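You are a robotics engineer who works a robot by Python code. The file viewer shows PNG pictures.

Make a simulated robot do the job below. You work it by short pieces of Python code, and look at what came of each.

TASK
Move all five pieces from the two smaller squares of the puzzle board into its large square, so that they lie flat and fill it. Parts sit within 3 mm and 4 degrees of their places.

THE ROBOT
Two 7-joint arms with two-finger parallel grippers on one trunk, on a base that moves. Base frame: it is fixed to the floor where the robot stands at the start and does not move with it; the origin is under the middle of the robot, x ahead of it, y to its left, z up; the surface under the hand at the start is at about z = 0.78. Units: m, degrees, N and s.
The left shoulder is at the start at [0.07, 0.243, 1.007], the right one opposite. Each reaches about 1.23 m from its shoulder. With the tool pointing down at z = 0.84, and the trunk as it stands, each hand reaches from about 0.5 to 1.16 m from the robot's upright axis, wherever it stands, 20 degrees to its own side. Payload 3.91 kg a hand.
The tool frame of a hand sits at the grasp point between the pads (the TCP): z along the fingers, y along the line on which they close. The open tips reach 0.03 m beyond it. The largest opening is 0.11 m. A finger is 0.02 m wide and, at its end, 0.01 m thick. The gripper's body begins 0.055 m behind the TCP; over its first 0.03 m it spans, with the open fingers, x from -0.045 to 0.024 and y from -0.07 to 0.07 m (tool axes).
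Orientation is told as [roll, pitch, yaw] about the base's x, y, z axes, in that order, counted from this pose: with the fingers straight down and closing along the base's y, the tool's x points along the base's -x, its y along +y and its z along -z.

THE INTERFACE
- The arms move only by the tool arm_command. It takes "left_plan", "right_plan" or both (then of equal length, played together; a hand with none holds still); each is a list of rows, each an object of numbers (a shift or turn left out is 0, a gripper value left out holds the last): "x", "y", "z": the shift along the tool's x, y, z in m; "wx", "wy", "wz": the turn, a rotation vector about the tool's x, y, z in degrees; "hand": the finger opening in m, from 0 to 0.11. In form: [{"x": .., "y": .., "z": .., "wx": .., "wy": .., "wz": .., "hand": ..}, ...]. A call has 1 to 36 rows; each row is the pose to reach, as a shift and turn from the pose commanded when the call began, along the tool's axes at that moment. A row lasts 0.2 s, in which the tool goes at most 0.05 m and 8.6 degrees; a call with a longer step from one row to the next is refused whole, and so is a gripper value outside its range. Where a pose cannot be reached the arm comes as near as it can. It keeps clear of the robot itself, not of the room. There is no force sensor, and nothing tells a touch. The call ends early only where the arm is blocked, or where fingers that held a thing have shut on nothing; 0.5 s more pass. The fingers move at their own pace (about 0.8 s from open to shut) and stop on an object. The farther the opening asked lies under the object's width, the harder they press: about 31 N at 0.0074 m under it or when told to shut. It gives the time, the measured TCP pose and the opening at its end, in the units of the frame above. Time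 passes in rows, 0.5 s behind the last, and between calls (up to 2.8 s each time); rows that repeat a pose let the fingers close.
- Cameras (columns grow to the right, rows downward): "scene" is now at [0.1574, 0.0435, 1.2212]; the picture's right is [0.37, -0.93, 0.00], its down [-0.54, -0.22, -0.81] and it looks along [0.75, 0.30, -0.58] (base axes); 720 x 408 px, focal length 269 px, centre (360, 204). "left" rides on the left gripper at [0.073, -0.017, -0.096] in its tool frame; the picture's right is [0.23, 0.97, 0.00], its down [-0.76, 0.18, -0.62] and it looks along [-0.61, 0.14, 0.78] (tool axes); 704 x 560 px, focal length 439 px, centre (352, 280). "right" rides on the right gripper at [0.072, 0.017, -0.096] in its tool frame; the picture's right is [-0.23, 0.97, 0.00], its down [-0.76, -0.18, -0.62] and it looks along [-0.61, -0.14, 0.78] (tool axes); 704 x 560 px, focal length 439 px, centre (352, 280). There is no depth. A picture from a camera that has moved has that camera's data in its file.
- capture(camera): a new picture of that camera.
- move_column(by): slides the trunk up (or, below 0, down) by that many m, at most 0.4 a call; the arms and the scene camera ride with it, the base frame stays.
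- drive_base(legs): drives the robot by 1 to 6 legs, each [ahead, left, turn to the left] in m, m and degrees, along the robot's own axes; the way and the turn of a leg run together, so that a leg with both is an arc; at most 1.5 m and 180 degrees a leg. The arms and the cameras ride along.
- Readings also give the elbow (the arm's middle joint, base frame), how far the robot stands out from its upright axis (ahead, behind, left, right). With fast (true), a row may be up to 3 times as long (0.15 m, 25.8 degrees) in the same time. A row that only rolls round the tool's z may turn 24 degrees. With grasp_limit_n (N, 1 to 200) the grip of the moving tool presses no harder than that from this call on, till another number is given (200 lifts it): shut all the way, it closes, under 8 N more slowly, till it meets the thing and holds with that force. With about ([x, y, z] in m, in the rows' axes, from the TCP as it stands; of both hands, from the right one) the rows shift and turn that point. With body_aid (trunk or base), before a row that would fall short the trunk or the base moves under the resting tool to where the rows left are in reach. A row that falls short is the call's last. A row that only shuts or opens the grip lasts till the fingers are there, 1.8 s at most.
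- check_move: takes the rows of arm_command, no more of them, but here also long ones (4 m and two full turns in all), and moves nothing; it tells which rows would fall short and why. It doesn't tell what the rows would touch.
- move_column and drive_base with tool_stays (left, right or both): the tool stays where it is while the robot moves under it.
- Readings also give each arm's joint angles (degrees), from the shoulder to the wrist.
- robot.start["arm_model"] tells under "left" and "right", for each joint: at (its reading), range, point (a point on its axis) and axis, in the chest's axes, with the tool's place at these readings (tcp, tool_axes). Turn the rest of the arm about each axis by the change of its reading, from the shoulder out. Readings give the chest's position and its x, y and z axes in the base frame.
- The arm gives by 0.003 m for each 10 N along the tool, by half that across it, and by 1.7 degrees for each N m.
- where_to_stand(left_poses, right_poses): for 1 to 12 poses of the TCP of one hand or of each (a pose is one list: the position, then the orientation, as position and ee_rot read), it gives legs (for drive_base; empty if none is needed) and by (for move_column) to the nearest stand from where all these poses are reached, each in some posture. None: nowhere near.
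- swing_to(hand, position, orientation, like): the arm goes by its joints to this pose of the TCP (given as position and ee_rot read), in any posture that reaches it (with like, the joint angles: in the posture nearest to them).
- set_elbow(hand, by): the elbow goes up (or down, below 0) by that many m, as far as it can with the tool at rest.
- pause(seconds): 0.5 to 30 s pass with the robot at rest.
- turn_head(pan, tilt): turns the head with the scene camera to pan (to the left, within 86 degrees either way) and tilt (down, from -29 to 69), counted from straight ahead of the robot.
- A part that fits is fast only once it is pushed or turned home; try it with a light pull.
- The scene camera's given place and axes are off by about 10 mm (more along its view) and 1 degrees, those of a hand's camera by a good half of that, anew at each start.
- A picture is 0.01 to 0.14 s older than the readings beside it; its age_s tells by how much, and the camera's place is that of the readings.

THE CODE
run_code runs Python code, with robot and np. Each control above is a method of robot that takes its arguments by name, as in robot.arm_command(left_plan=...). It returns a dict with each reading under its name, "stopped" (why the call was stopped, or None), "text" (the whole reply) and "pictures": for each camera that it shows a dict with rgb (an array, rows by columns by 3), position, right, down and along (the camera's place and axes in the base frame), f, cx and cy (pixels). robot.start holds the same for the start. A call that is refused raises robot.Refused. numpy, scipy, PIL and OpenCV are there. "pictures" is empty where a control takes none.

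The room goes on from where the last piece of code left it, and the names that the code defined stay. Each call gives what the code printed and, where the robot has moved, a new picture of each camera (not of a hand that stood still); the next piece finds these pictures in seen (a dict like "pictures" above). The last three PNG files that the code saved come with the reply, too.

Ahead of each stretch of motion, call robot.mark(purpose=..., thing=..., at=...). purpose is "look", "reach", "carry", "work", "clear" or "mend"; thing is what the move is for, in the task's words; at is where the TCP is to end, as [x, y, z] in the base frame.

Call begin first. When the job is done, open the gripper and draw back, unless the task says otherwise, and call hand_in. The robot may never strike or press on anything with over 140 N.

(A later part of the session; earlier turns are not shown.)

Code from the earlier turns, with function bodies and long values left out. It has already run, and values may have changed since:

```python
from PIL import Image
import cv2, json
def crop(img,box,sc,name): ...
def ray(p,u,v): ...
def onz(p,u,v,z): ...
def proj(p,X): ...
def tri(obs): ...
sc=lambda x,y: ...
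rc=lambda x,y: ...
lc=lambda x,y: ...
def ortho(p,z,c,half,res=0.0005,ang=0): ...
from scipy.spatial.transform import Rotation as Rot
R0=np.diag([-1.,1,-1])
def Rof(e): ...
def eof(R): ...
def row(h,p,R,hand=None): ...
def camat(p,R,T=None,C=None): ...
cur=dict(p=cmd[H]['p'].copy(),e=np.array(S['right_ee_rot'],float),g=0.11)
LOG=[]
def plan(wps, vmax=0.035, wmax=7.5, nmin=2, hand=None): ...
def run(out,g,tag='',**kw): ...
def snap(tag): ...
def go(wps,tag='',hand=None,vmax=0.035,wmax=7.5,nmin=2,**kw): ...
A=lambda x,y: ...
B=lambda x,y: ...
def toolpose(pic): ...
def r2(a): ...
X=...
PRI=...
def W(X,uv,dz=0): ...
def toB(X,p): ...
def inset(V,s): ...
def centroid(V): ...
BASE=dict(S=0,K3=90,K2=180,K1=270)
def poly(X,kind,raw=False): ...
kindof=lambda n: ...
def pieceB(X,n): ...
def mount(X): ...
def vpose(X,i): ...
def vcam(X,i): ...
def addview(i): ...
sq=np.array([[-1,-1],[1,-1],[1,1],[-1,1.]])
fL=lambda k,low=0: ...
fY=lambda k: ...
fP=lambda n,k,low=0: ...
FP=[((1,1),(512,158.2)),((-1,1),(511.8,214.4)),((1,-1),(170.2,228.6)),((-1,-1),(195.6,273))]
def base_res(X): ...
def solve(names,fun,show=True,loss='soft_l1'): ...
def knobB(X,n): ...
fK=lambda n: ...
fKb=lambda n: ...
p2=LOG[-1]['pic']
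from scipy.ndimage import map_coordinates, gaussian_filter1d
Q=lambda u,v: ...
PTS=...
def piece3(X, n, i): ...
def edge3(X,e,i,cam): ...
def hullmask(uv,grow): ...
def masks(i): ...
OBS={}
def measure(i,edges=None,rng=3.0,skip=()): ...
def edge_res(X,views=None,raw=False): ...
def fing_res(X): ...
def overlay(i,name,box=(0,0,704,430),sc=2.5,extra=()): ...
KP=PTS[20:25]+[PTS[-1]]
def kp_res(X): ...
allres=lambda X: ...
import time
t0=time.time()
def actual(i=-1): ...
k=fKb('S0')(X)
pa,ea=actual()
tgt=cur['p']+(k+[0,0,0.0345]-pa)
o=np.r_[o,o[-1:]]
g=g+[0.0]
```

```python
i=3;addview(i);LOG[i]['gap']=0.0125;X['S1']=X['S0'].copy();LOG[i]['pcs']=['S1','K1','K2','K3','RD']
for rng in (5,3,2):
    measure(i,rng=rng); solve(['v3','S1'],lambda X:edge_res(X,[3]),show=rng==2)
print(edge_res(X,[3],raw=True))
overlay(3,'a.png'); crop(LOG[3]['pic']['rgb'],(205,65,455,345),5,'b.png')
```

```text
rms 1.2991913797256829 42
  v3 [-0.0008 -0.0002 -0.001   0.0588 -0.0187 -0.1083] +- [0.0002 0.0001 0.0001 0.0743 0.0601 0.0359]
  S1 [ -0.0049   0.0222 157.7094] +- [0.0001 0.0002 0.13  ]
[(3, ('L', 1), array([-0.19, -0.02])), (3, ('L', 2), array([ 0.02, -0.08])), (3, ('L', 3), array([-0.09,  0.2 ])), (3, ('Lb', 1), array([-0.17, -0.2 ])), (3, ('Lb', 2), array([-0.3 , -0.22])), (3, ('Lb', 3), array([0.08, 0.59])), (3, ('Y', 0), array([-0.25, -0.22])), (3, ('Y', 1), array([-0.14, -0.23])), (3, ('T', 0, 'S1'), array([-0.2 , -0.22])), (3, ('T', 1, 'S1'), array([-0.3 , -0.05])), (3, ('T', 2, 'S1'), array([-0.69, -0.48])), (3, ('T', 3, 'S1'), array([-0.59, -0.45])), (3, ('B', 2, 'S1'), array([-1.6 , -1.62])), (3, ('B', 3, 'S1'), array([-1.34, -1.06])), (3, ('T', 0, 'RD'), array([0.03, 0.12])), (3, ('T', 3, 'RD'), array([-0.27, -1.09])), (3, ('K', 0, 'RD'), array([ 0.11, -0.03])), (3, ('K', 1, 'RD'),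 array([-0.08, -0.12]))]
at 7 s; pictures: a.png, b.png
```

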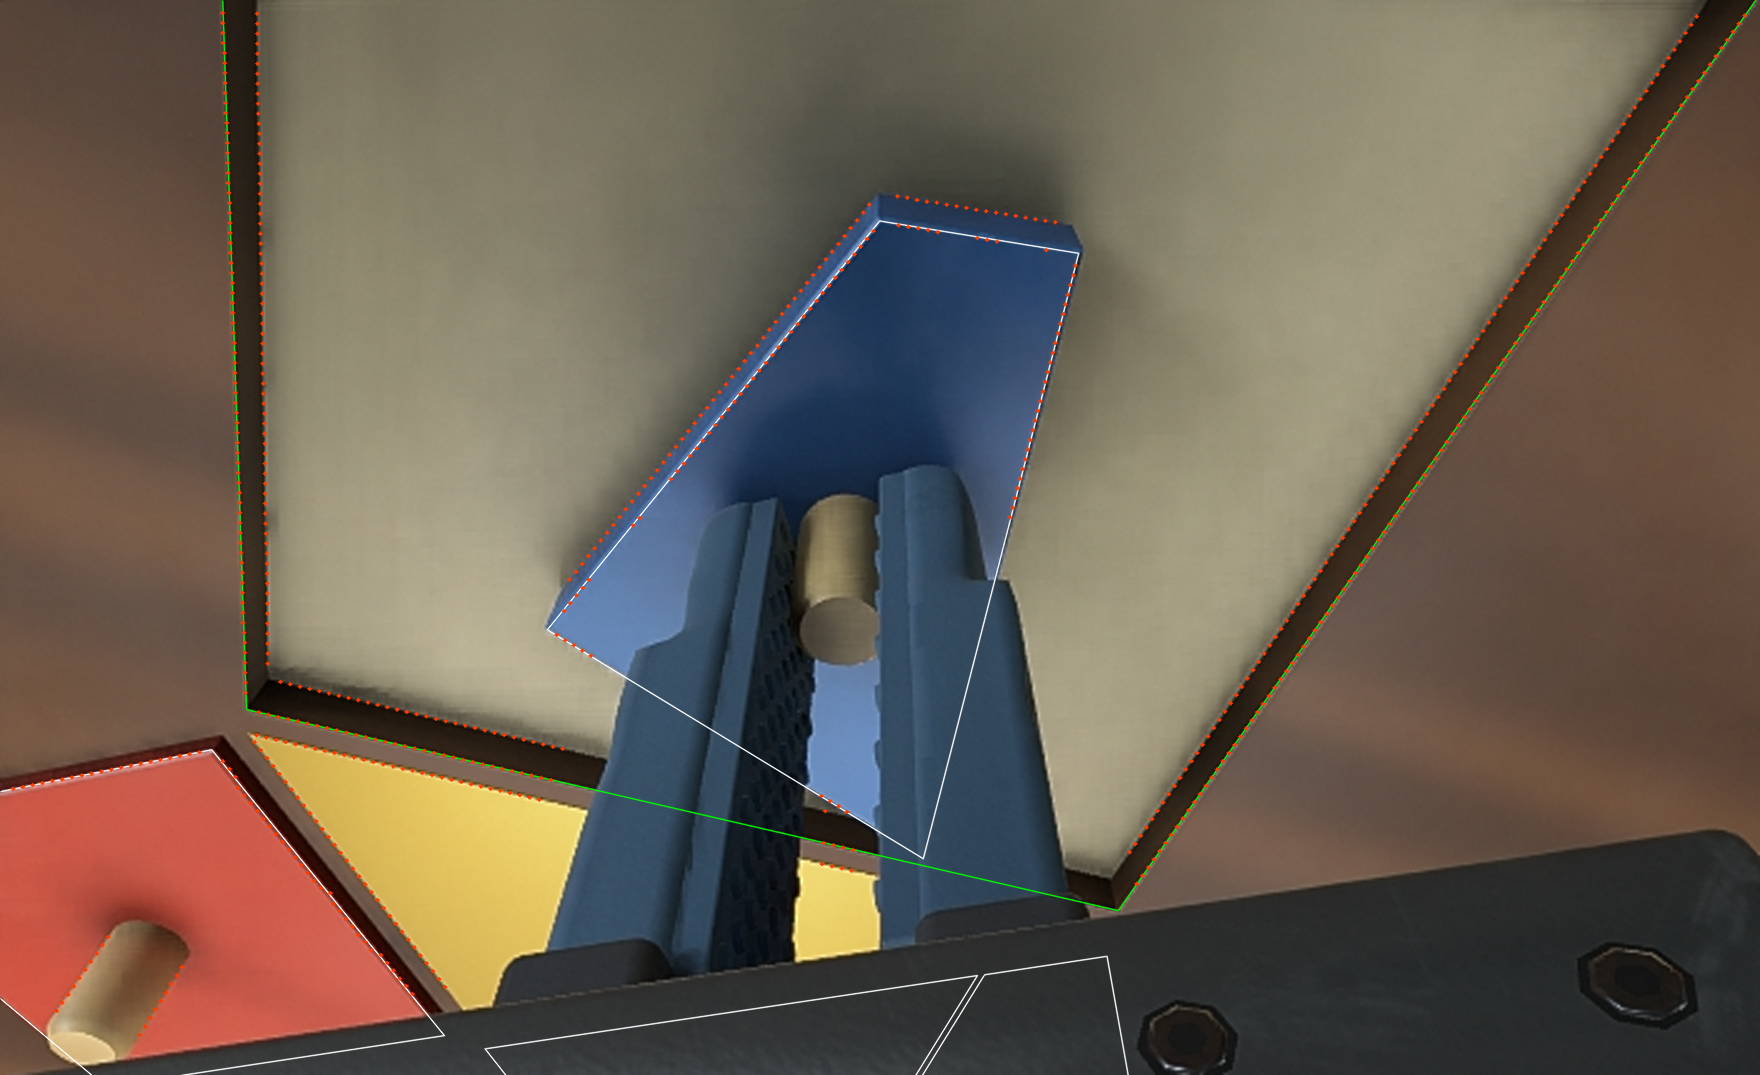

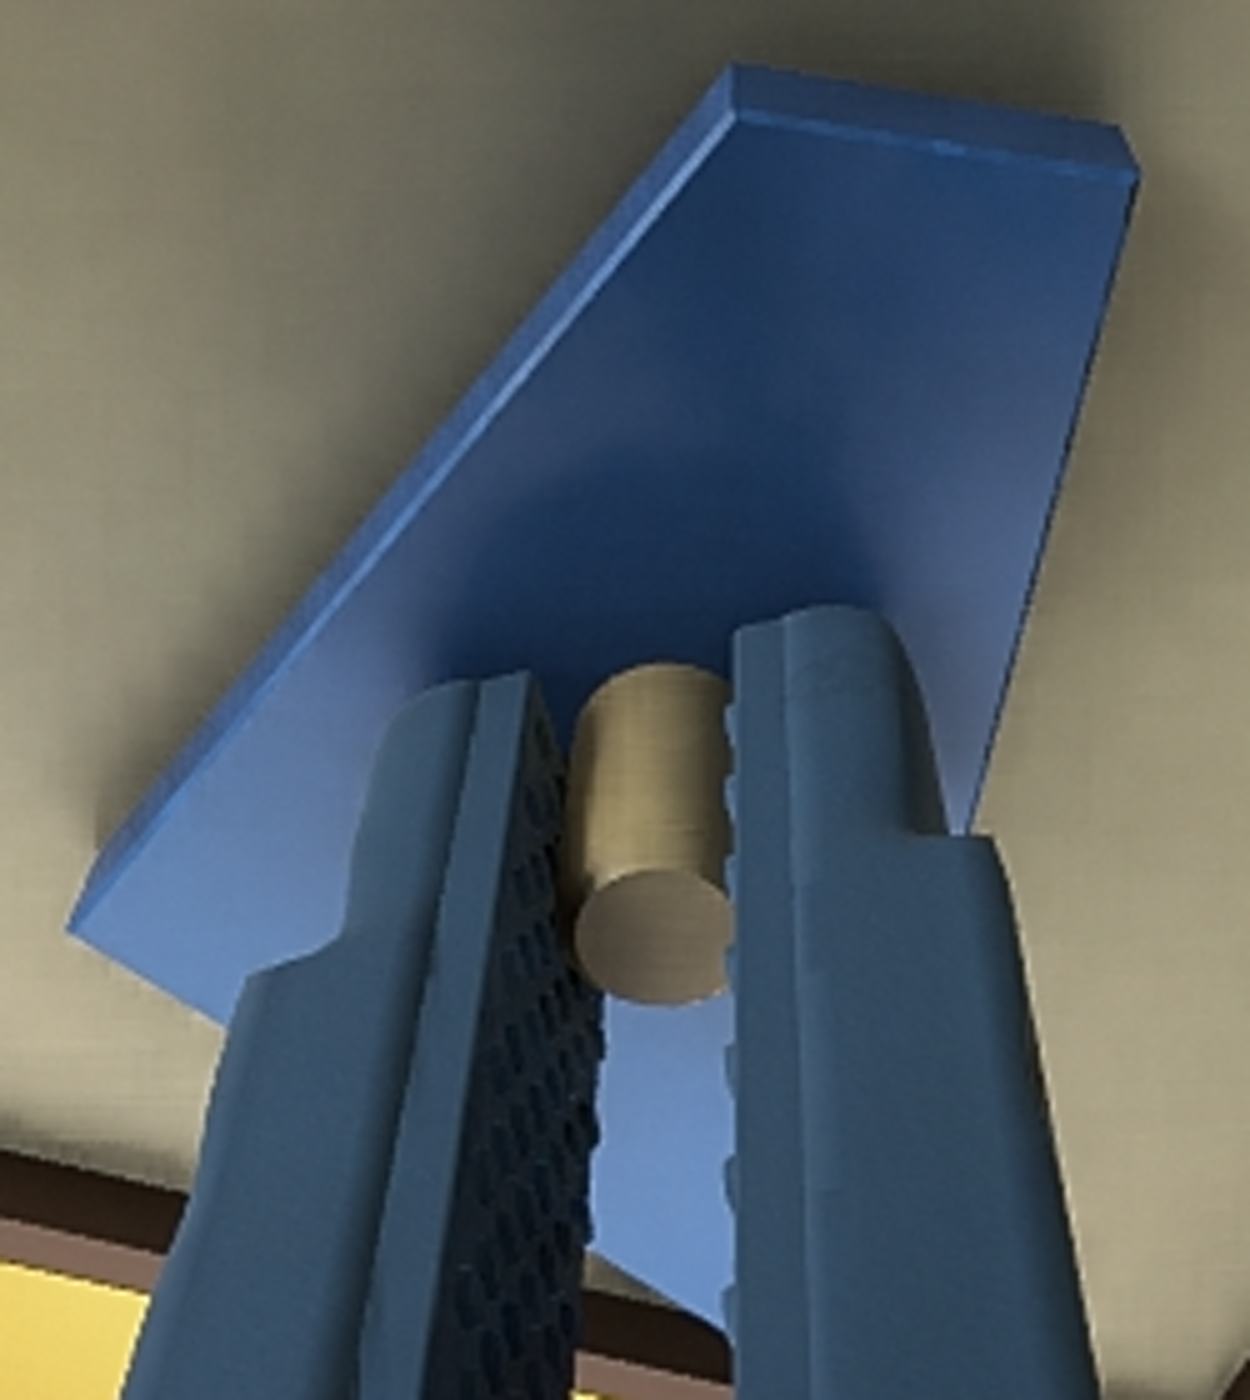

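```python
X['bev']=np.array([0.0006]);PRI['bev']=(np.array([0.0006]),0.0003)
X['rs']=np.array([0.0]);PRI['rs']=(np.array([0.0]),0.0002)
_pc={}
def poly(X,kind,raw=False):
    key=(X['shape'].tobytes(),X['rs'].tobytes(),kind,bool(raw))
    if key in _pc: return _pc[key]
    c,al,s=X['shape'];a=c*np.sin(np.radians(al));b=c*np.cos(np.radians(al))
    if kind=='RD': V=np.array([[-1,-1],[1,-1],[1,1],[-1,1]])*a/2@r2(al).T; s=s+X['rs'][0]
    else:
        V=np.array([[0,0],[c/2,0],[c/2-(a+b)/2*np.sin(np.radians(al)),(a+b)/2*np.cos(np.radians(al))],[0,c/2]])
        V=(V-centroid(V))@r2(BASE[kind]).T
    _pc[key]=V if raw else inset(V,s); return _pc[key]
def cr(a,b): return np.array([a[1]*b[2]-a[2]*b[1],a[2]*b[0]-a[0]*b[2],a[0]*b[1]-a[1]*b[0]])
def edge3(X,e,i,cam):
    ty=e[0]
    if ty in 'TBK':
        if e[2] not in cam: cam[e[2]]=piece3(X,e[2],i)
        top,bot,kb,upv=cam[e[2]]
    if ty=='L': V=W(X,sq*X['L'][0])
    elif ty=='Lb': V=W(X,sq*X['L'][0],-X['dep'][0])
    elif ty=='Y': V=W(X,X['yel'].reshape(3,2),0.0002)
    elif ty=='T': V=top
    elif ty=='B': V=bot
    elif ty=='K':
        d=cr(kb-cam['position'],upv); d*=X['knob'][0]/np.linalg.norm(d)*(1 if e[1] else -1)
        return kb+d,kb+d+upv*X['knob'][1]*0.9,kb
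    a,b=V[e[1]],V[(e[1]+1)%len(V)]; c=V.mean(0)
    if ty=='L': c=(a+b)/2+0.1*((a+b)/2-c)
    if ty=='T':
        n=cr(b-a,upv);n/=np.linalg.norm(n); v=cam['position']-a; bv=X['bev'][0]
        sh=-bv*upv if (-v@upv<v@n<0) else -bv*n
        a=a+sh;b=b+sh
    return a,b,c
s=solve(list(X),allres)
print([x for x in edge_res(X,raw=True) if np.abs(x[2]).max()>0.6])
print('total play across',2*X['L'][0]-X['shape'][0]+4*X['shape'][2])
```

```text
rms 0.5931661765277952 259
  mT [ 0.      0.0044 -0.0001] +- [0.0007 0.0004 0.0013]
  mR [ 0.0837  0.2226 -0.1835] +- [0.0758 0.1251 0.1199]
  board [ 0.697   0.2073  0.7997 23.9834] +- [0.0007 0.0006 0.0017 0.1631]
  L [0.0744] +- [0.0002]
  dep [0.0076] +- [0.0001]
  up [0.0026] +- [0.0002]
  yel [-0.0745  0.0792  0.0743  0.0792  0.0332  0.1457] +- [0.0005 0.0003 0.0003 0.0003 0.0002 0.0005]
  shape [ 0.1478 31.993   0.0002] +- [0.0009 0.1074 0.0002]
  knob [0.0065 0.0226] +- [0.0001 0.0011]
  fing [0.0098 0.0559 0.03  ] +- [0.0002 0.0005 0.0007]
  S0 [ -0.0042   0.022  157.6198] +- [0.0001 0.0002 0.1268]
  K1 [-0.0225  0.1431 -0.1458] +- [0.0002 0.0005 0.1815]
  K2 [-0.0829  0.1364  0.0501] +- [0.0003 0.0005 0.2455]
  K3 [-0.0899  0.1973  0.    ] +- [0.002 0.002 1.   ]
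  RD [ 0.0912  0.1353 -0.2167] +- [0.0003 0.0004 0.1696]
  v0 [ 0.0001  0.0004  0.      0.0708  0.0141 -0.0577] +- [0.0004 0.0004 0.0004 0.0845 0.0826 0.0704]
  v1 [ 0.0003  0.      0.0004 -0.0628  0.0107  0.0236] +- [0.0003 0.0003 0.0003 0.077  0.0713 0.0613]
  oS [-0.003   0.0071] +- [0.0004 0.0005]
  oK1 [0.0067 0.0031] +- [0.0005 0.0011]
  oK2 [ 0.0034 -0.0068] +- [0.0009 0.0014]
  oK3 [-0.0064 -0.0032] +- [0.001 0.001]
  oRD [-0.0002 -0.0001] +- [0.0004 0.001 ]
  v2 [ 0.0001 -0.0002  0.0001  0.0189 -0.0362  0.0649] +- [0.0003 0.0003 0.0003 0.074  0.0687 0.0625]
  v3 [-0.0005 -0.0002 -0.0006  0.0271  0.0059 -0.0835] +- [0.0003 0.0003 0.0004 0.0818 0.0732 0.0654]
  S1 [ -0.0048   0.0221 157.677 ] +- [0.0001 0.0002 0.1145]
  bev [0.0004] +- [0.0001]
  rs [-0.] +- [0.0001]
[(0, ('T', 0, 'S0'), array([ 0.01, -0.82])), (1, ('T', 3, 'S0'), array([0.73, 0.18])), (1, ('B', 3, 'S0'), array([0.33, 0.67])), (2, ('T', 2, 'S0'), array([-0.64,  0.48])), (2, ('T', 3, 'S0'), array([-0.88,  0.4 ])), (3, ('T', 3, 'RD'), array([-0.04, -0.78]))]
total play across 0.001908108195333673
at 7 s; pictures: none, as the robot has not moved
```

```python
def held_from(n,i,name):
    p,R=vpose(X,i); kb=W(X,knobB(X,n),X['up'][0])
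    M=(R@R0).T@Rot.from_euler('z',X['board'][3]-90+X[n][2],degrees=True).as_matrix()
    z=M[:,2]; rv=np.degrees(np.cross([0,0,1],z)); M2=Rot.from_rotvec(rv,degrees=True).as_matrix().T@M
    X[name]=np.r_[R.T@(kb-p),rv[:2],np.degrees(np.arctan2(M2[1,0],M2[0,0]))]
    PRI[name]=(X[name].copy(),np.array([.0004,.0003,.0002,.3,.3,1.0])); print(name,X[name])
CORN=dict(S=np.array([-1,-1.]),K3=np.array([1,-1.]),K2=np.array([1,1.]),K1=np.array([-1,1.]))
def snug(kind,gap=(0,0)):
    if kind=='RD': return np.array([gap[0],gap[1],0.])
    return np.r_[CORN[kind]*(X['L'][0]-np.array(gap))-poly(X,kind)[0],0.]
def tool_for(nh,pose,dz):
    q=X[nh];k=kindof(nh)
    kb=W(X,pose[:2]+r2(pose[2])@X['o'+k],X['up'][0]+dz)
    Mw=Rot.from_euler('z',X['board'][3]-90+pose[2],degrees=True).as_matrix()
    Mh=R0@Rot.from_rotvec([q[3],q[4],0],degrees=True).as_matrix()@Rot.from_euler('z',q[5],degrees=True).as_matrix()
    R=Mw@Mh.T; return kb-R@q[:3],eof(R)
def corr(p,e,i=-1):
    pa,ea=actual(i); return p+LOG[i]['cp']-pa,e+LOG[i]['ce']-ea
held_from('S1',3,'Sh')
p,e=tool_for('Sh',snug('S',(0.002,0.002)),0.013); print(p,e)
pc,ec=corr(p,e); ec[:2]=0; print(pc,ec)
pf,_=tool_for('Sh',snug('S'),0)
robot.mark(purpose='carry',thing='the stray blue piece, to the near-left corner of the large square',at=[float(v) for v in pf])
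p0=cur['p'].copy()
o,g=plan([(p0+[0,0,0.018],55),((p0+pc)/2*[1,1,0]+[0,0,p0[2]+0.028],(55+ec[2])/2),(pc+[0,0,0.005],ec+[0,0,4]),(pc,ec)],vmax=0.015,wmax=8.3)
print(len(o))
r=run(o,g,'hover S')
```

```text
Sh [ 0.0006  0.0004  0.0335 -0.0163 -0.1805 36.4776]
[0.6472 0.2384 0.8488] [   0.0163    0.1805 -102.4942]
[0.6479 0.2387 0.8467] [   0.       0.    -102.677]
23
hover S 23 rows; stopped: None | cmd [   0.6479    0.2387    0.8467    0.        0.     -102.677 ] | read [0.6458, 0.2392, 0.8489] [-0.1, -0.2, -102.4] 0.0115 [95.5, 6.3, -91.6, 97.5, -85.0, 88.1, 13.5]
at 12 s; pictures: scene, right
```

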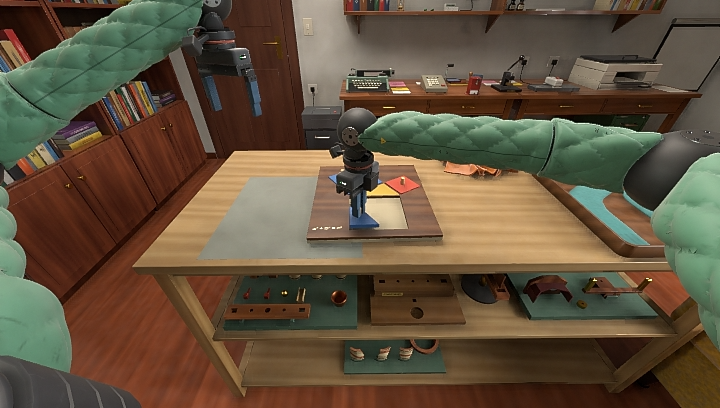

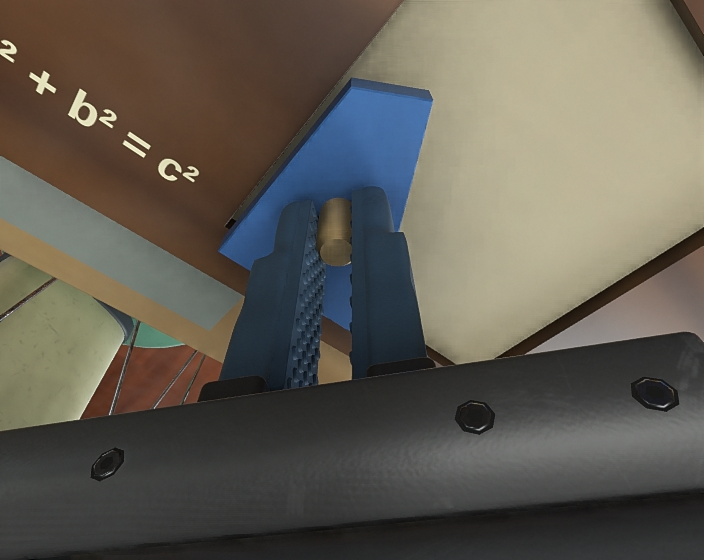

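```python
def fitview(pcs,gap,free=(),rngs=(5,3,2),skip=(),i=None):
    i=len(LOG)-1 if i is None else i
    addview(i);LOG[i]['gap']=gap;LOG[i]['pcs']=pcs
    for rng in rngs:
        measure(i,rng=rng,skip=skip); solve(['v%d'%i]+list(free),lambda X:edge_res(X,[i]),show=rng==rngs[-1])
    print([(e,list(map(float,v))) for _,e,v in edge_res(X,[i],raw=True)]); return i
def report(n,i):
    top,bot,kb,upv=piece3(X,n,i); V=toB(X,bot); k=kindof(n); L=X['L'][0]
    d=V[1]-V[0];d0=poly(X,k)[1]-poly(X,k)[0]
    th=(np.degrees(np.arctan2(d[1],d[0])-np.arctan2(d0[1],d0[0]))+180)%360-180
    print(n,'turn %.2f'%th,'bottom above floor mm',((bot[:,2]-X['board'][2]+X['dep'][0])*1e3).round(2))
    if k!='RD': print('   wall gaps (u,v) mm of O, acute, obtuse:',((L-V[[0,1,3]]*CORN[k])*1e3).round(2).tolist())
    else: print('   centre mm',V.mean(0)*1e3)
    return V
i=fitview(['Sh'],0.0125,['Sh'],rngs=(6,3,2))
report('Sh',i)
def tie(X):
    out=[]
    for nh,n,i in TIES:
        a=piece3(X,nh,i)[0];b=piece3(X,n,i)[0]; out.append((a-b)[:,2]/0.0002)
    return np.concatenate(out)
TIES=[('Sh','S1',3)]
PRI['Sh']=(PRI['Sh'][0],np.array([.002,.002,.003,1,1,1.]))
allres=lambda X:np.r_[edge_res(X),fing_res(X),kp_res(X),tie(X)]
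s=solve(list(X),allres,show=['mT','mR','board','L','dep','up','shape','fing','Sh','v0','v1','v2','v3','v4'])
report('Sh',i)
overlay(i,'a.png')
```

```text
rms 1.1367401253176161 34
  v4 [-0.001  -0.0004  0.0009 -0.1561 -0.0399  0.074 ] +- [0.0002 0.0001 0.0003 0.1235 0.0902 0.0848]
  Sh [ 0.0008  0.0005  0.0331 -0.041   0.1341 36.1932] +- [0.0001 0.0001 0.0002 0.2508 0.2132 0.1434]
[(('L', 1), [-0.03, 0.11]), (('L', 2), [-0.22, -0.11]), (('L', 3), [0.55, -0.43]), (('Lb', 1), [-0.06, -0.36]), (('Lb', 2), [-0.04, -0.23]), (('T', 0, 'Sh'), [0.48, -0.14]), (('T', 1, 'Sh'), [0.38, 0.41]), (('T', 2, 'Sh'), [-0.13, -0.25]), (('T', 3, 'Sh'), [1.3, 0.85]), (('B', 2, 'Sh'), [-0.22, -0.13]), (('B', 3, 'Sh'), [-0.59, 0.29])]
Sh turn -0.12 bottom above floor mm [13.22 13.21 12.87 12.93]
   wall gaps (u,v) mm of O, acute, obtuse: [[1.48, 0.49], [74.75, 0.34], [1.63, 74.04]]
rms 0.6453085298603393 297
  mT [-0.0002  0.004   0.0005] +- [0.0003 0.0004 0.0008]
  mR [ 0.05    0.2956 -0.1726] +- [0.0728 0.1216 0.1164]
  board [ 0.6976  0.2075  0.7987 23.9777] +- [0.0003 0.0002 0.0009 0.1595]
  L [0.0745] +- [0.0002]
  dep [0.0077] +- [0.0001]
  up [0.0026] +- [0.0002]
  shape [ 0.1478 31.9411  0.0002] +- [0.0008 0.1028 0.0002]
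  fing [0.0098 0.0556 0.03  ] +- [0.0002 0.0003 0.0007]
  v0 [ 0.0001  0.0004 -0.      0.061   0.0227 -0.0848] +- [0.0004 0.0004 0.0004 0.0727 0.0824 0.0712]
  v1 [ 0.0004 -0.0001  0.0002 -0.1009  0.0033  0.    ] +- [0.0003 0.0003 0.0003 0.0785 0.0702 0.0593]
  v2 [ 0.0001 -0.0002 -0.0001 -0.0114 -0.0574  0.0388] +- [0.0003 0.0003 0.0003 0.0734 0.0682 0.0603]
  v3 [-0.0004 -0.0002 -0.0009  0.0043 -0.0085 -0.1109] +- [0.0003 0.0003 0.0003 0.0799 0.0718 0.0644]
  Sh [ 0.0003  0.0003  0.0341 -0.057  -0.1014 36.2747] +- [0.0007 0.0003 0.0009 0.204  0.1536 0.2025]
  v4 [-0.0003  0.0002  0.0006 -0.0655 -0.0536  0.0935] +- [0.0004 0.0004 0.0004 0.1006 0.0929 0.0902]
Sh turn -0.01 bottom above floor mm [13.01 13.13 12.54 12.58]
   wall gaps (u,v) mm of O, acute, obtuse: [[1.61, 0.26], [75.04, 0.25], [1.62, 73.9]]
at 12 s; pictures: a.png
```

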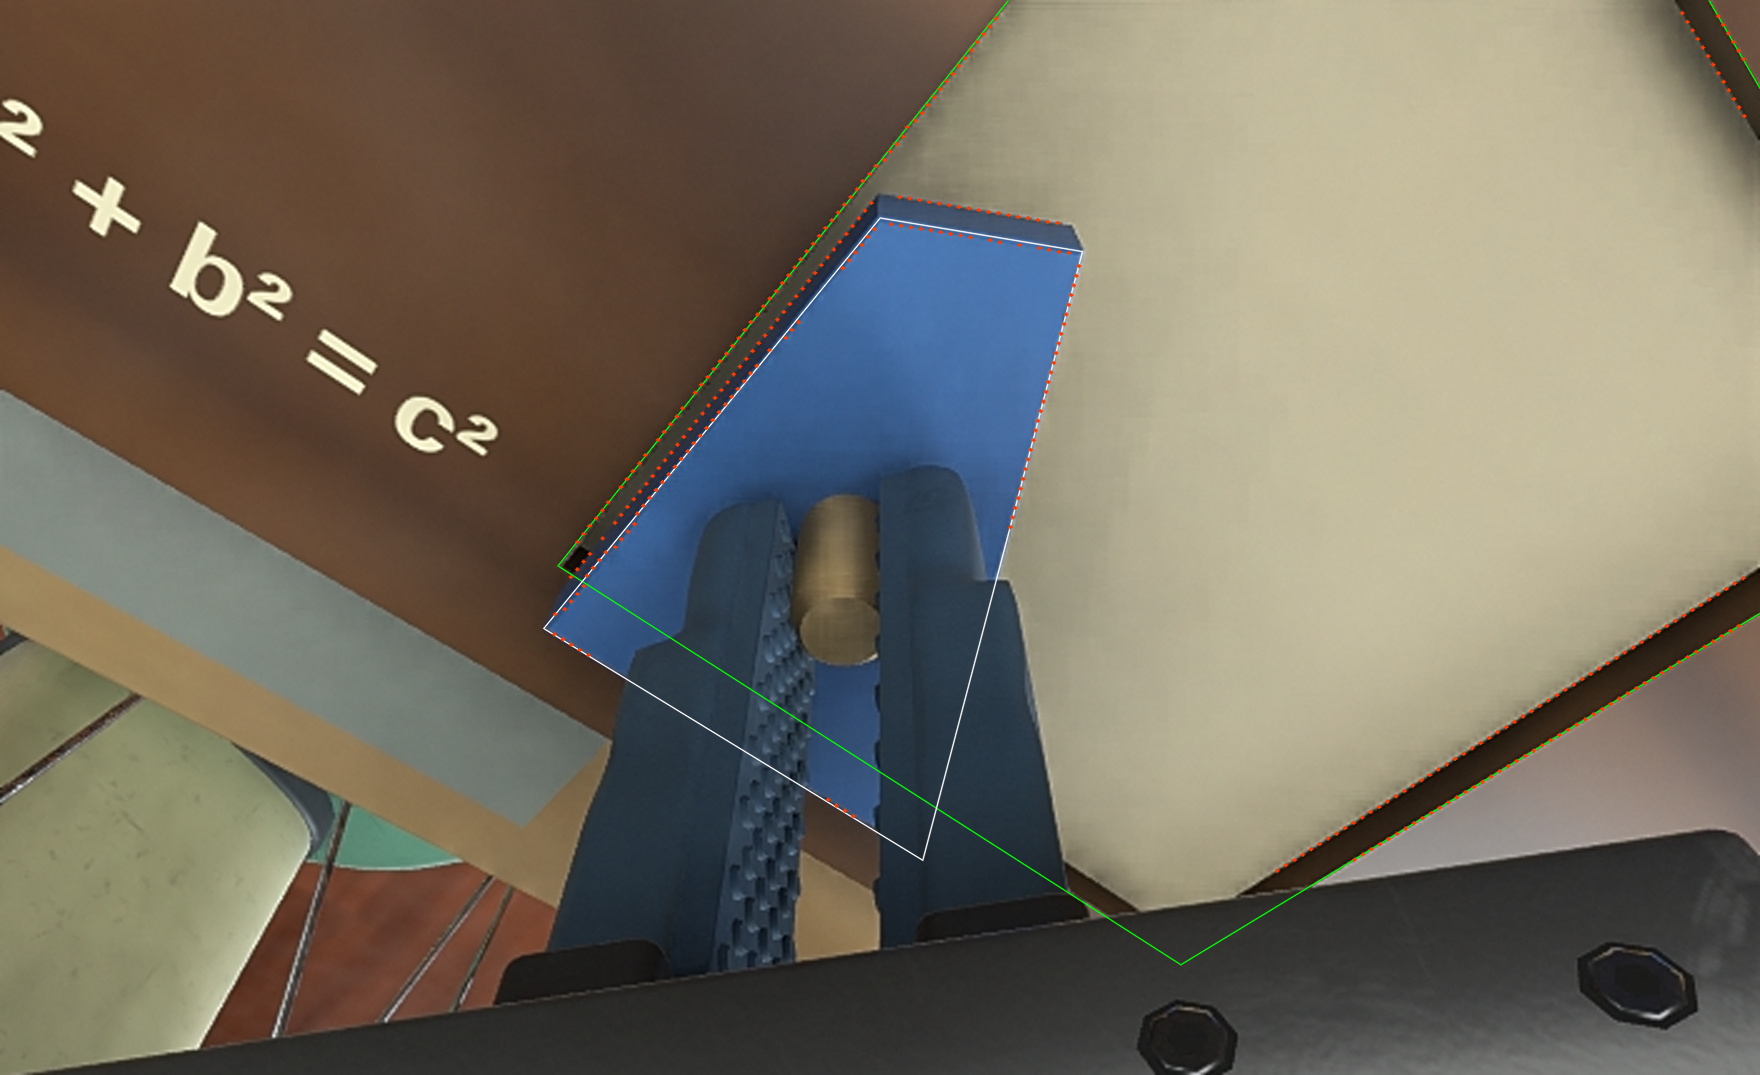

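```python
def dB(du,dv,dz): return np.r_[r2(X['board'][3]-90)@[du,dv],dz]*1e-3
p0=cur['p'].copy();e0=cur['e'].copy()
o,g=plan([(p0+dB(0,1.3,-3),e0),(p0+dB(0,1.3,-9),e0),(p0+dB(-1.4,-0.1,-12.5),e0)],vmax=0.004)
r=run(o,g,'down S')
i=fitview(['Sh'],0.0125,[],rngs=(5,3,2))
report('Sh',i); overlay(i,'a.png')
```

```text
down S 6 rows; stopped: None | cmd [   0.6473    0.2399    0.8342    0.        0.     -102.677 ] | read [0.6463, 0.2383, 0.8352] [-0.2, -0.2, -102.3] 0.0115 [94.7, 6.3, -92.3, 97.6, -85.9, 87.5, 13.4]
rms 1.3748775482000974 24
  v5 [-0.0003  0.0008 -0.0006  0.0773  0.0439 -0.0125] +- [0.0004 0.0002 0.0003 0.1026 0.0945 0.088 ]
[(('L', 1), [-0.14, -0.06]), (('L', 3), [-0.16, 0.32]), (('Lb', 1), [0.0, -0.19]), (('T', 0, 'Sh'), [0.58, -0.31]), (('T', 1, 'Sh'), [0.31, 0.36]), (('T', 2, 'Sh'), [-0.13, -0.25]), (('T', 3, 'Sh'), [1.05, 1.55]), (('B', 2, 'Sh'), [-0.28, -0.17]), (('B', 3, 'Sh'), [-1.61, -0.56])]
Sh turn -0.03 bottom above floor mm [ 0.45  0.47 -0.21 -0.12]
   wall gaps (u,v) mm of O, acute, obtuse: [[1.94, -0.29], [75.38, -0.33], [1.99, 73.35]]
at 13 s; pictures: scene, right, a.png
```

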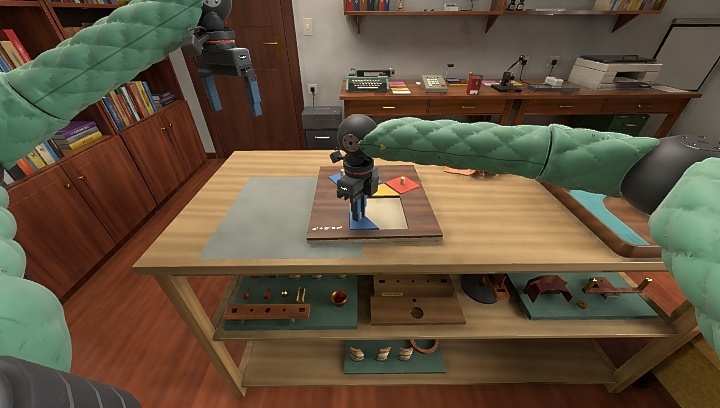

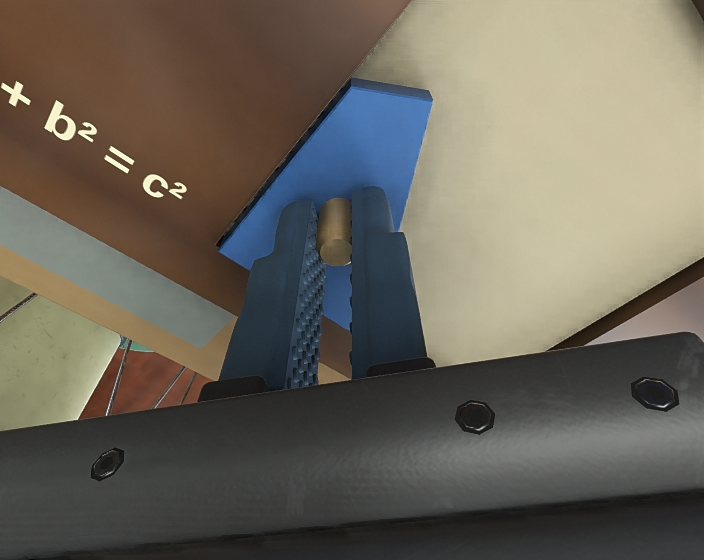

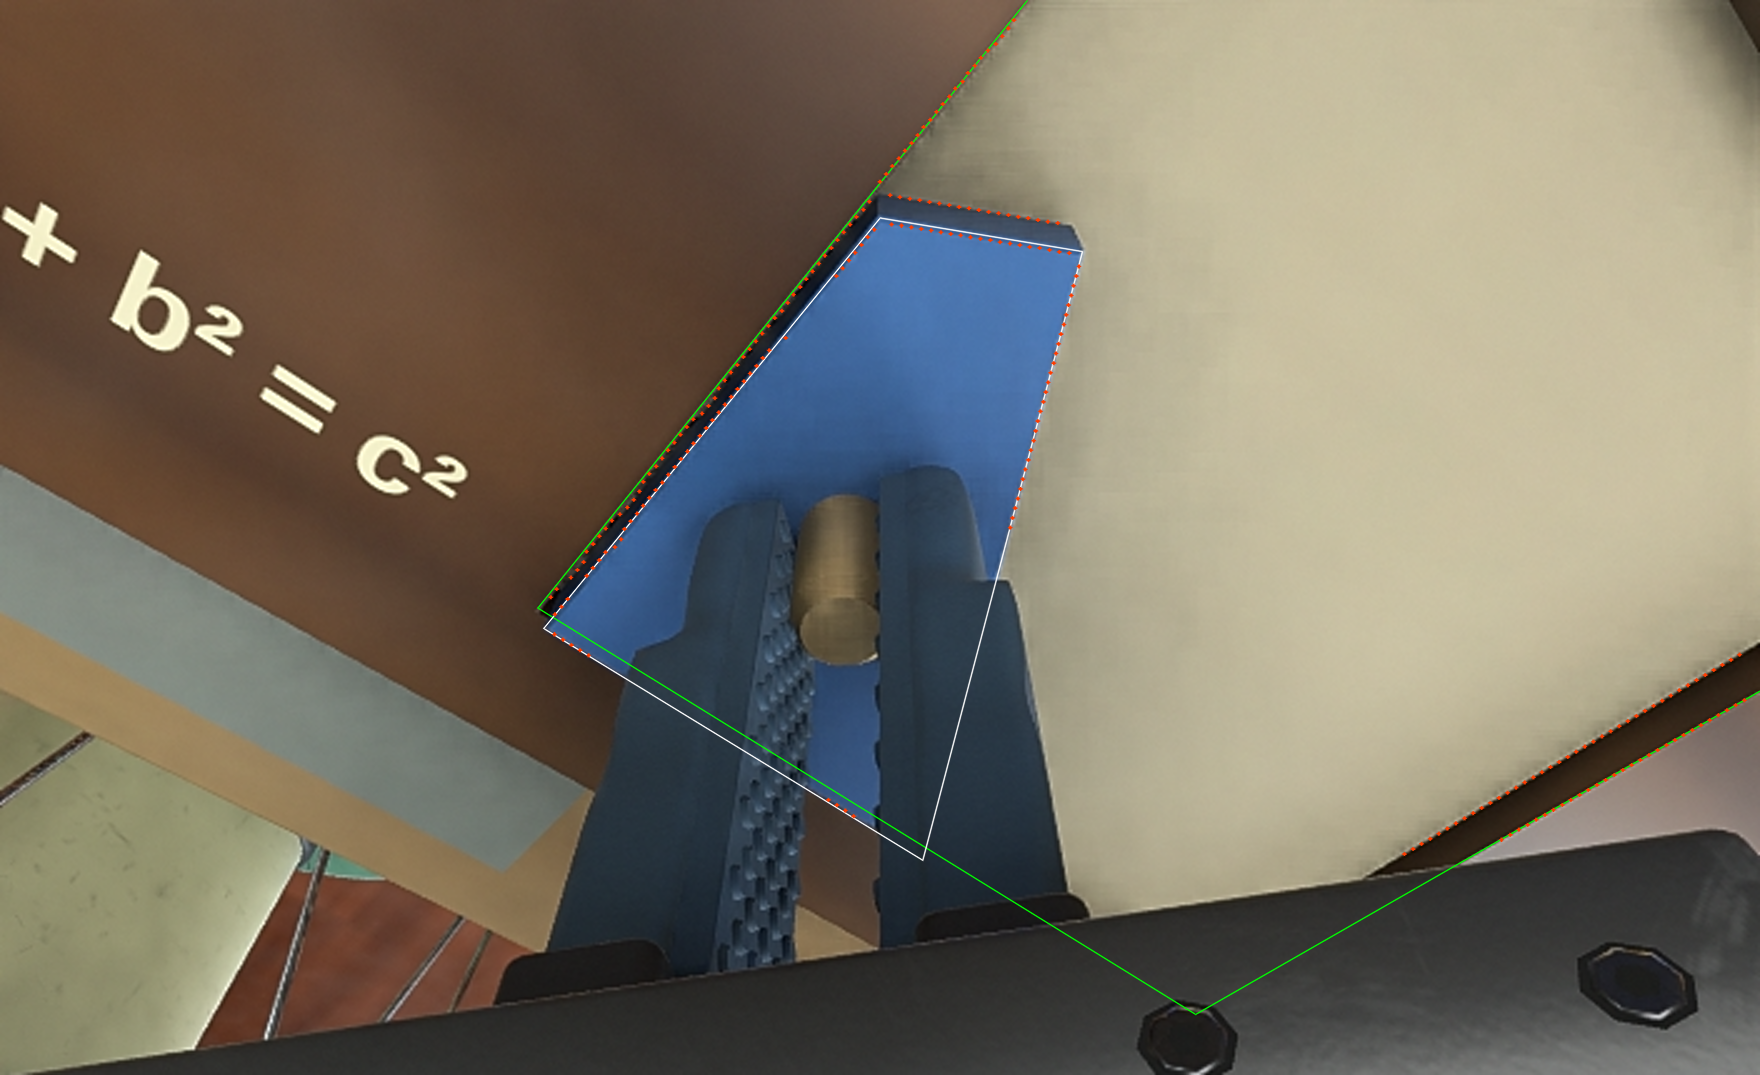

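```python
p0=cur['p'].copy()
o=np.array([np.r_[p0+dB(-1.1,0,0),e0],np.r_[p0+dB(-2.1,0,0),e0]])
r=run(o,[None]*2,'slide S')
i=fitview(['Sh'],0.0125,[],rngs=(5,3,2),skip=[('B',3,'Sh')])
report('Sh',i); overlay(i,'a.png')
```

```text
slide S 2 rows; stopped: None | cmd [   0.6464    0.2418    0.8342    0.        0.     -102.677 ] | read [0.6456, 0.2403, 0.8368] [0.0, -0.3, -102.4] 0.0115 [94.8, 6.1, -92.3, 97.5, -85.9, 87.6, 13.6]
rms 1.2334294658208036 24
  v6 [ 0.     -0.0009 -0.     -0.0186  0.0148  0.0009] +- [0.0002 0.0002 0.0002 0.0885 0.0877 0.095 ]
[(('L', 1), [-0.08, -0.04]), (('L', 3), [0.58, -1.16]), (('Lb', 1), [-0.06, -0.2]), (('Lb', 2), [0.14, 0.1]), (('T', 0, 'Sh'), [0.39, -0.11]), (('T', 1, 'Sh'), [0.39, 0.68]), (('T', 2, 'Sh'), [-0.36, -0.28]), (('T', 3, 'Sh'), [1.21, 0.84]), (('B', 2, 'Sh'), [-0.1, -0.08])]
Sh turn -0.09 bottom above floor mm [ 0.36  0.73 -0.01 -0.05]
   wall gaps (u,v) mm of O, acute, obtuse: [[0.36, 0.65], [73.79, 0.53], [0.47, 74.28]]
at 14 s; pictures: scene, a.png
```

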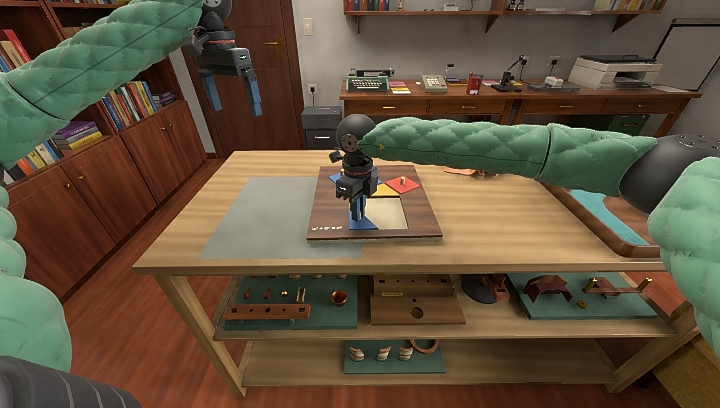

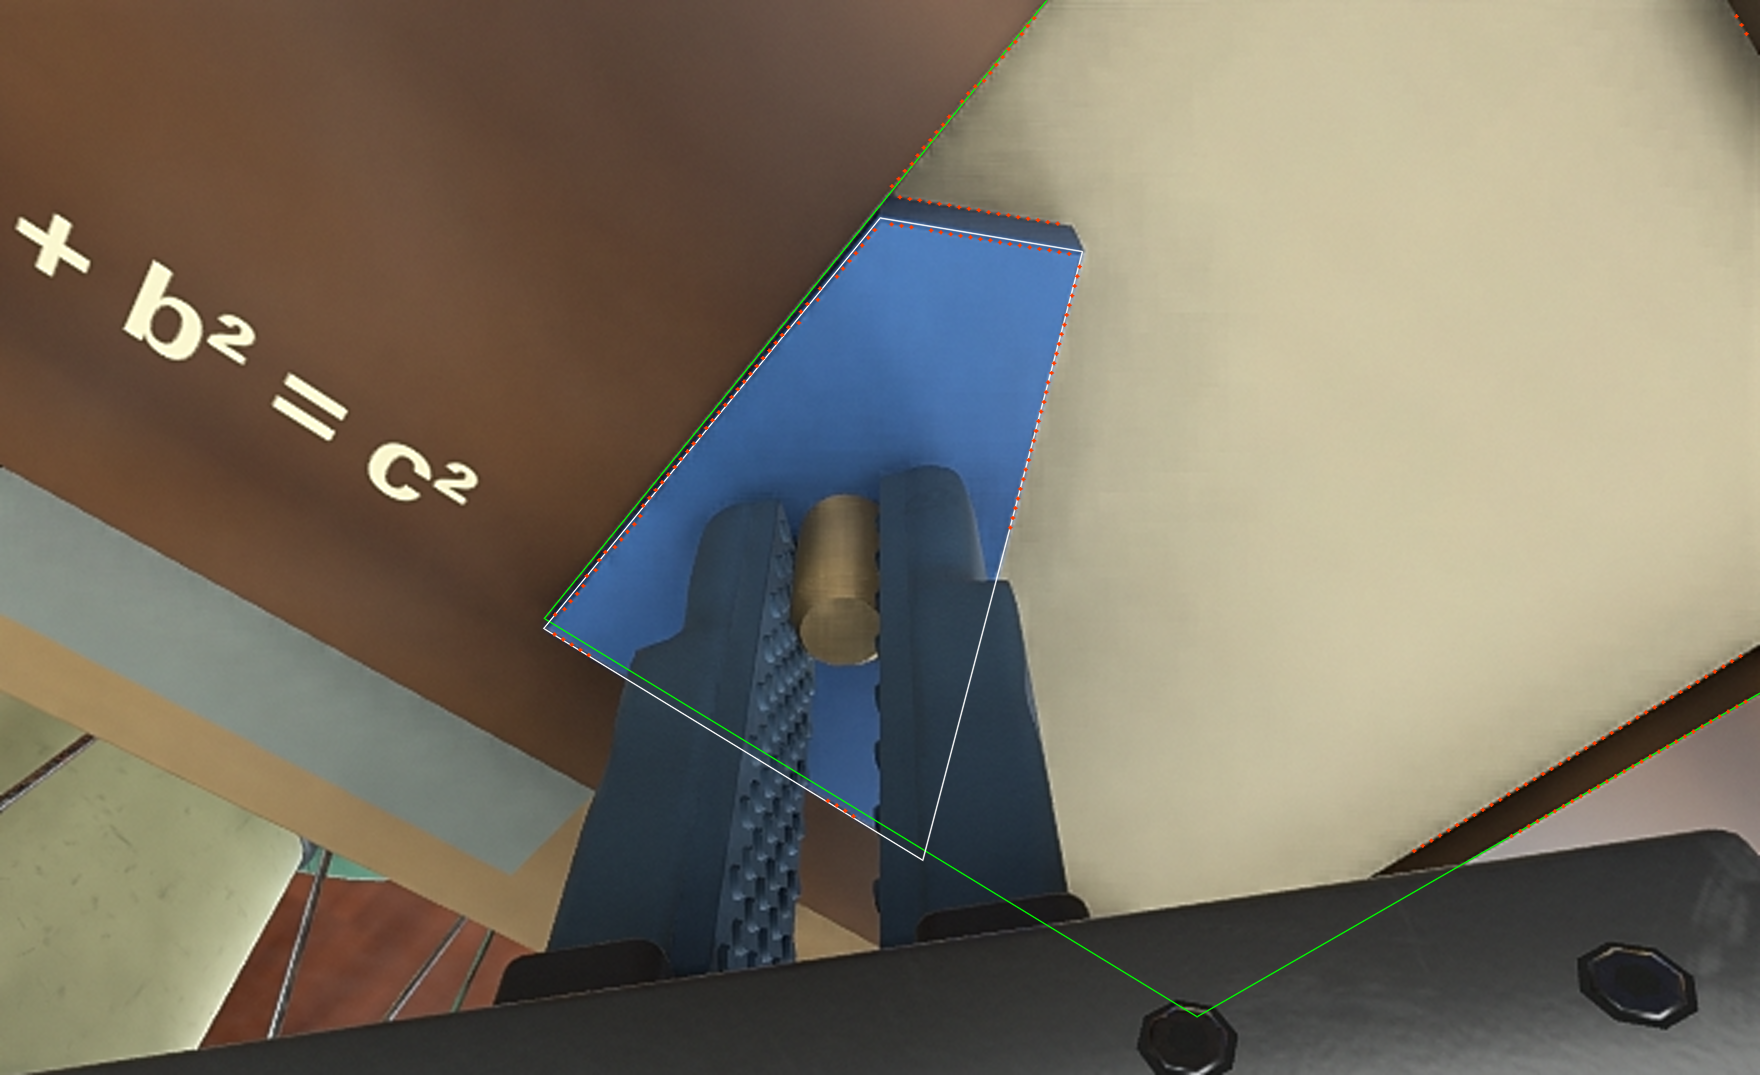

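```python
p0=cur['p'].copy(); p1_=p0+dB(0,-0.8,-0.2)
r=run(np.array([np.r_[p1_,e0]]),[None],'snug S')
robot.mark(purpose='clear',thing='the first blue piece',at=[float(v) for v in p1_+[0,0,0.04]])
r=run(np.array([np.r_[p1_,e0]]),[0.044],'open S')
k=fKb('K3')(X); print(k)
robot.mark(purpose='reach',thing='the far-left blue piece in the middle square',at=[float(k[0]),float(k[1]),0.835])
pc,_=corr(k+[0,0,0.07],np.zeros(3),6)
r=go([(p1_+[0,0,0.028],e0),(p1_+(pc-p1_)*[.15,.15,0]+[0,0,0.05],e0),(pc,e0)],'above K3',vmax=0.03)
```

```text
snug S 1 rows; stopped: None | cmd [   0.6457    0.2415    0.834     0.        0.     -102.677 ] | read [0.6456, 0.2403, 0.8368] [0.0, -0.3, -102.4] 0.0115 [94.9, 6.1, -92.3, 97.5, -85.9, 87.6, 13.7]
open S 1 rows; stopped: None | cmd [   0.6457    0.2415    0.834     0.        0.     -102.677 ] | read [0.6434, 0.2408, 0.8369] [-0.3, 0.1, -102.4] 0.0435 [94.7, 6.2, -92.2, 97.6, -85.8, 87.4, 13.7]
[0.8359 0.3744 0.8013]
above K3 12 rows; stopped: None | cmd [   0.8361    0.3761    0.8698    0.        0.     -102.677 ] | read [0.8349, 0.375, 0.8708] [-0.1, 0.1, -102.5] 0.0435 [95.5, -14.8, -91.0, 50.2, -84.6, 90.9, -12.5]
at 18 s; pictures: scene, right
```

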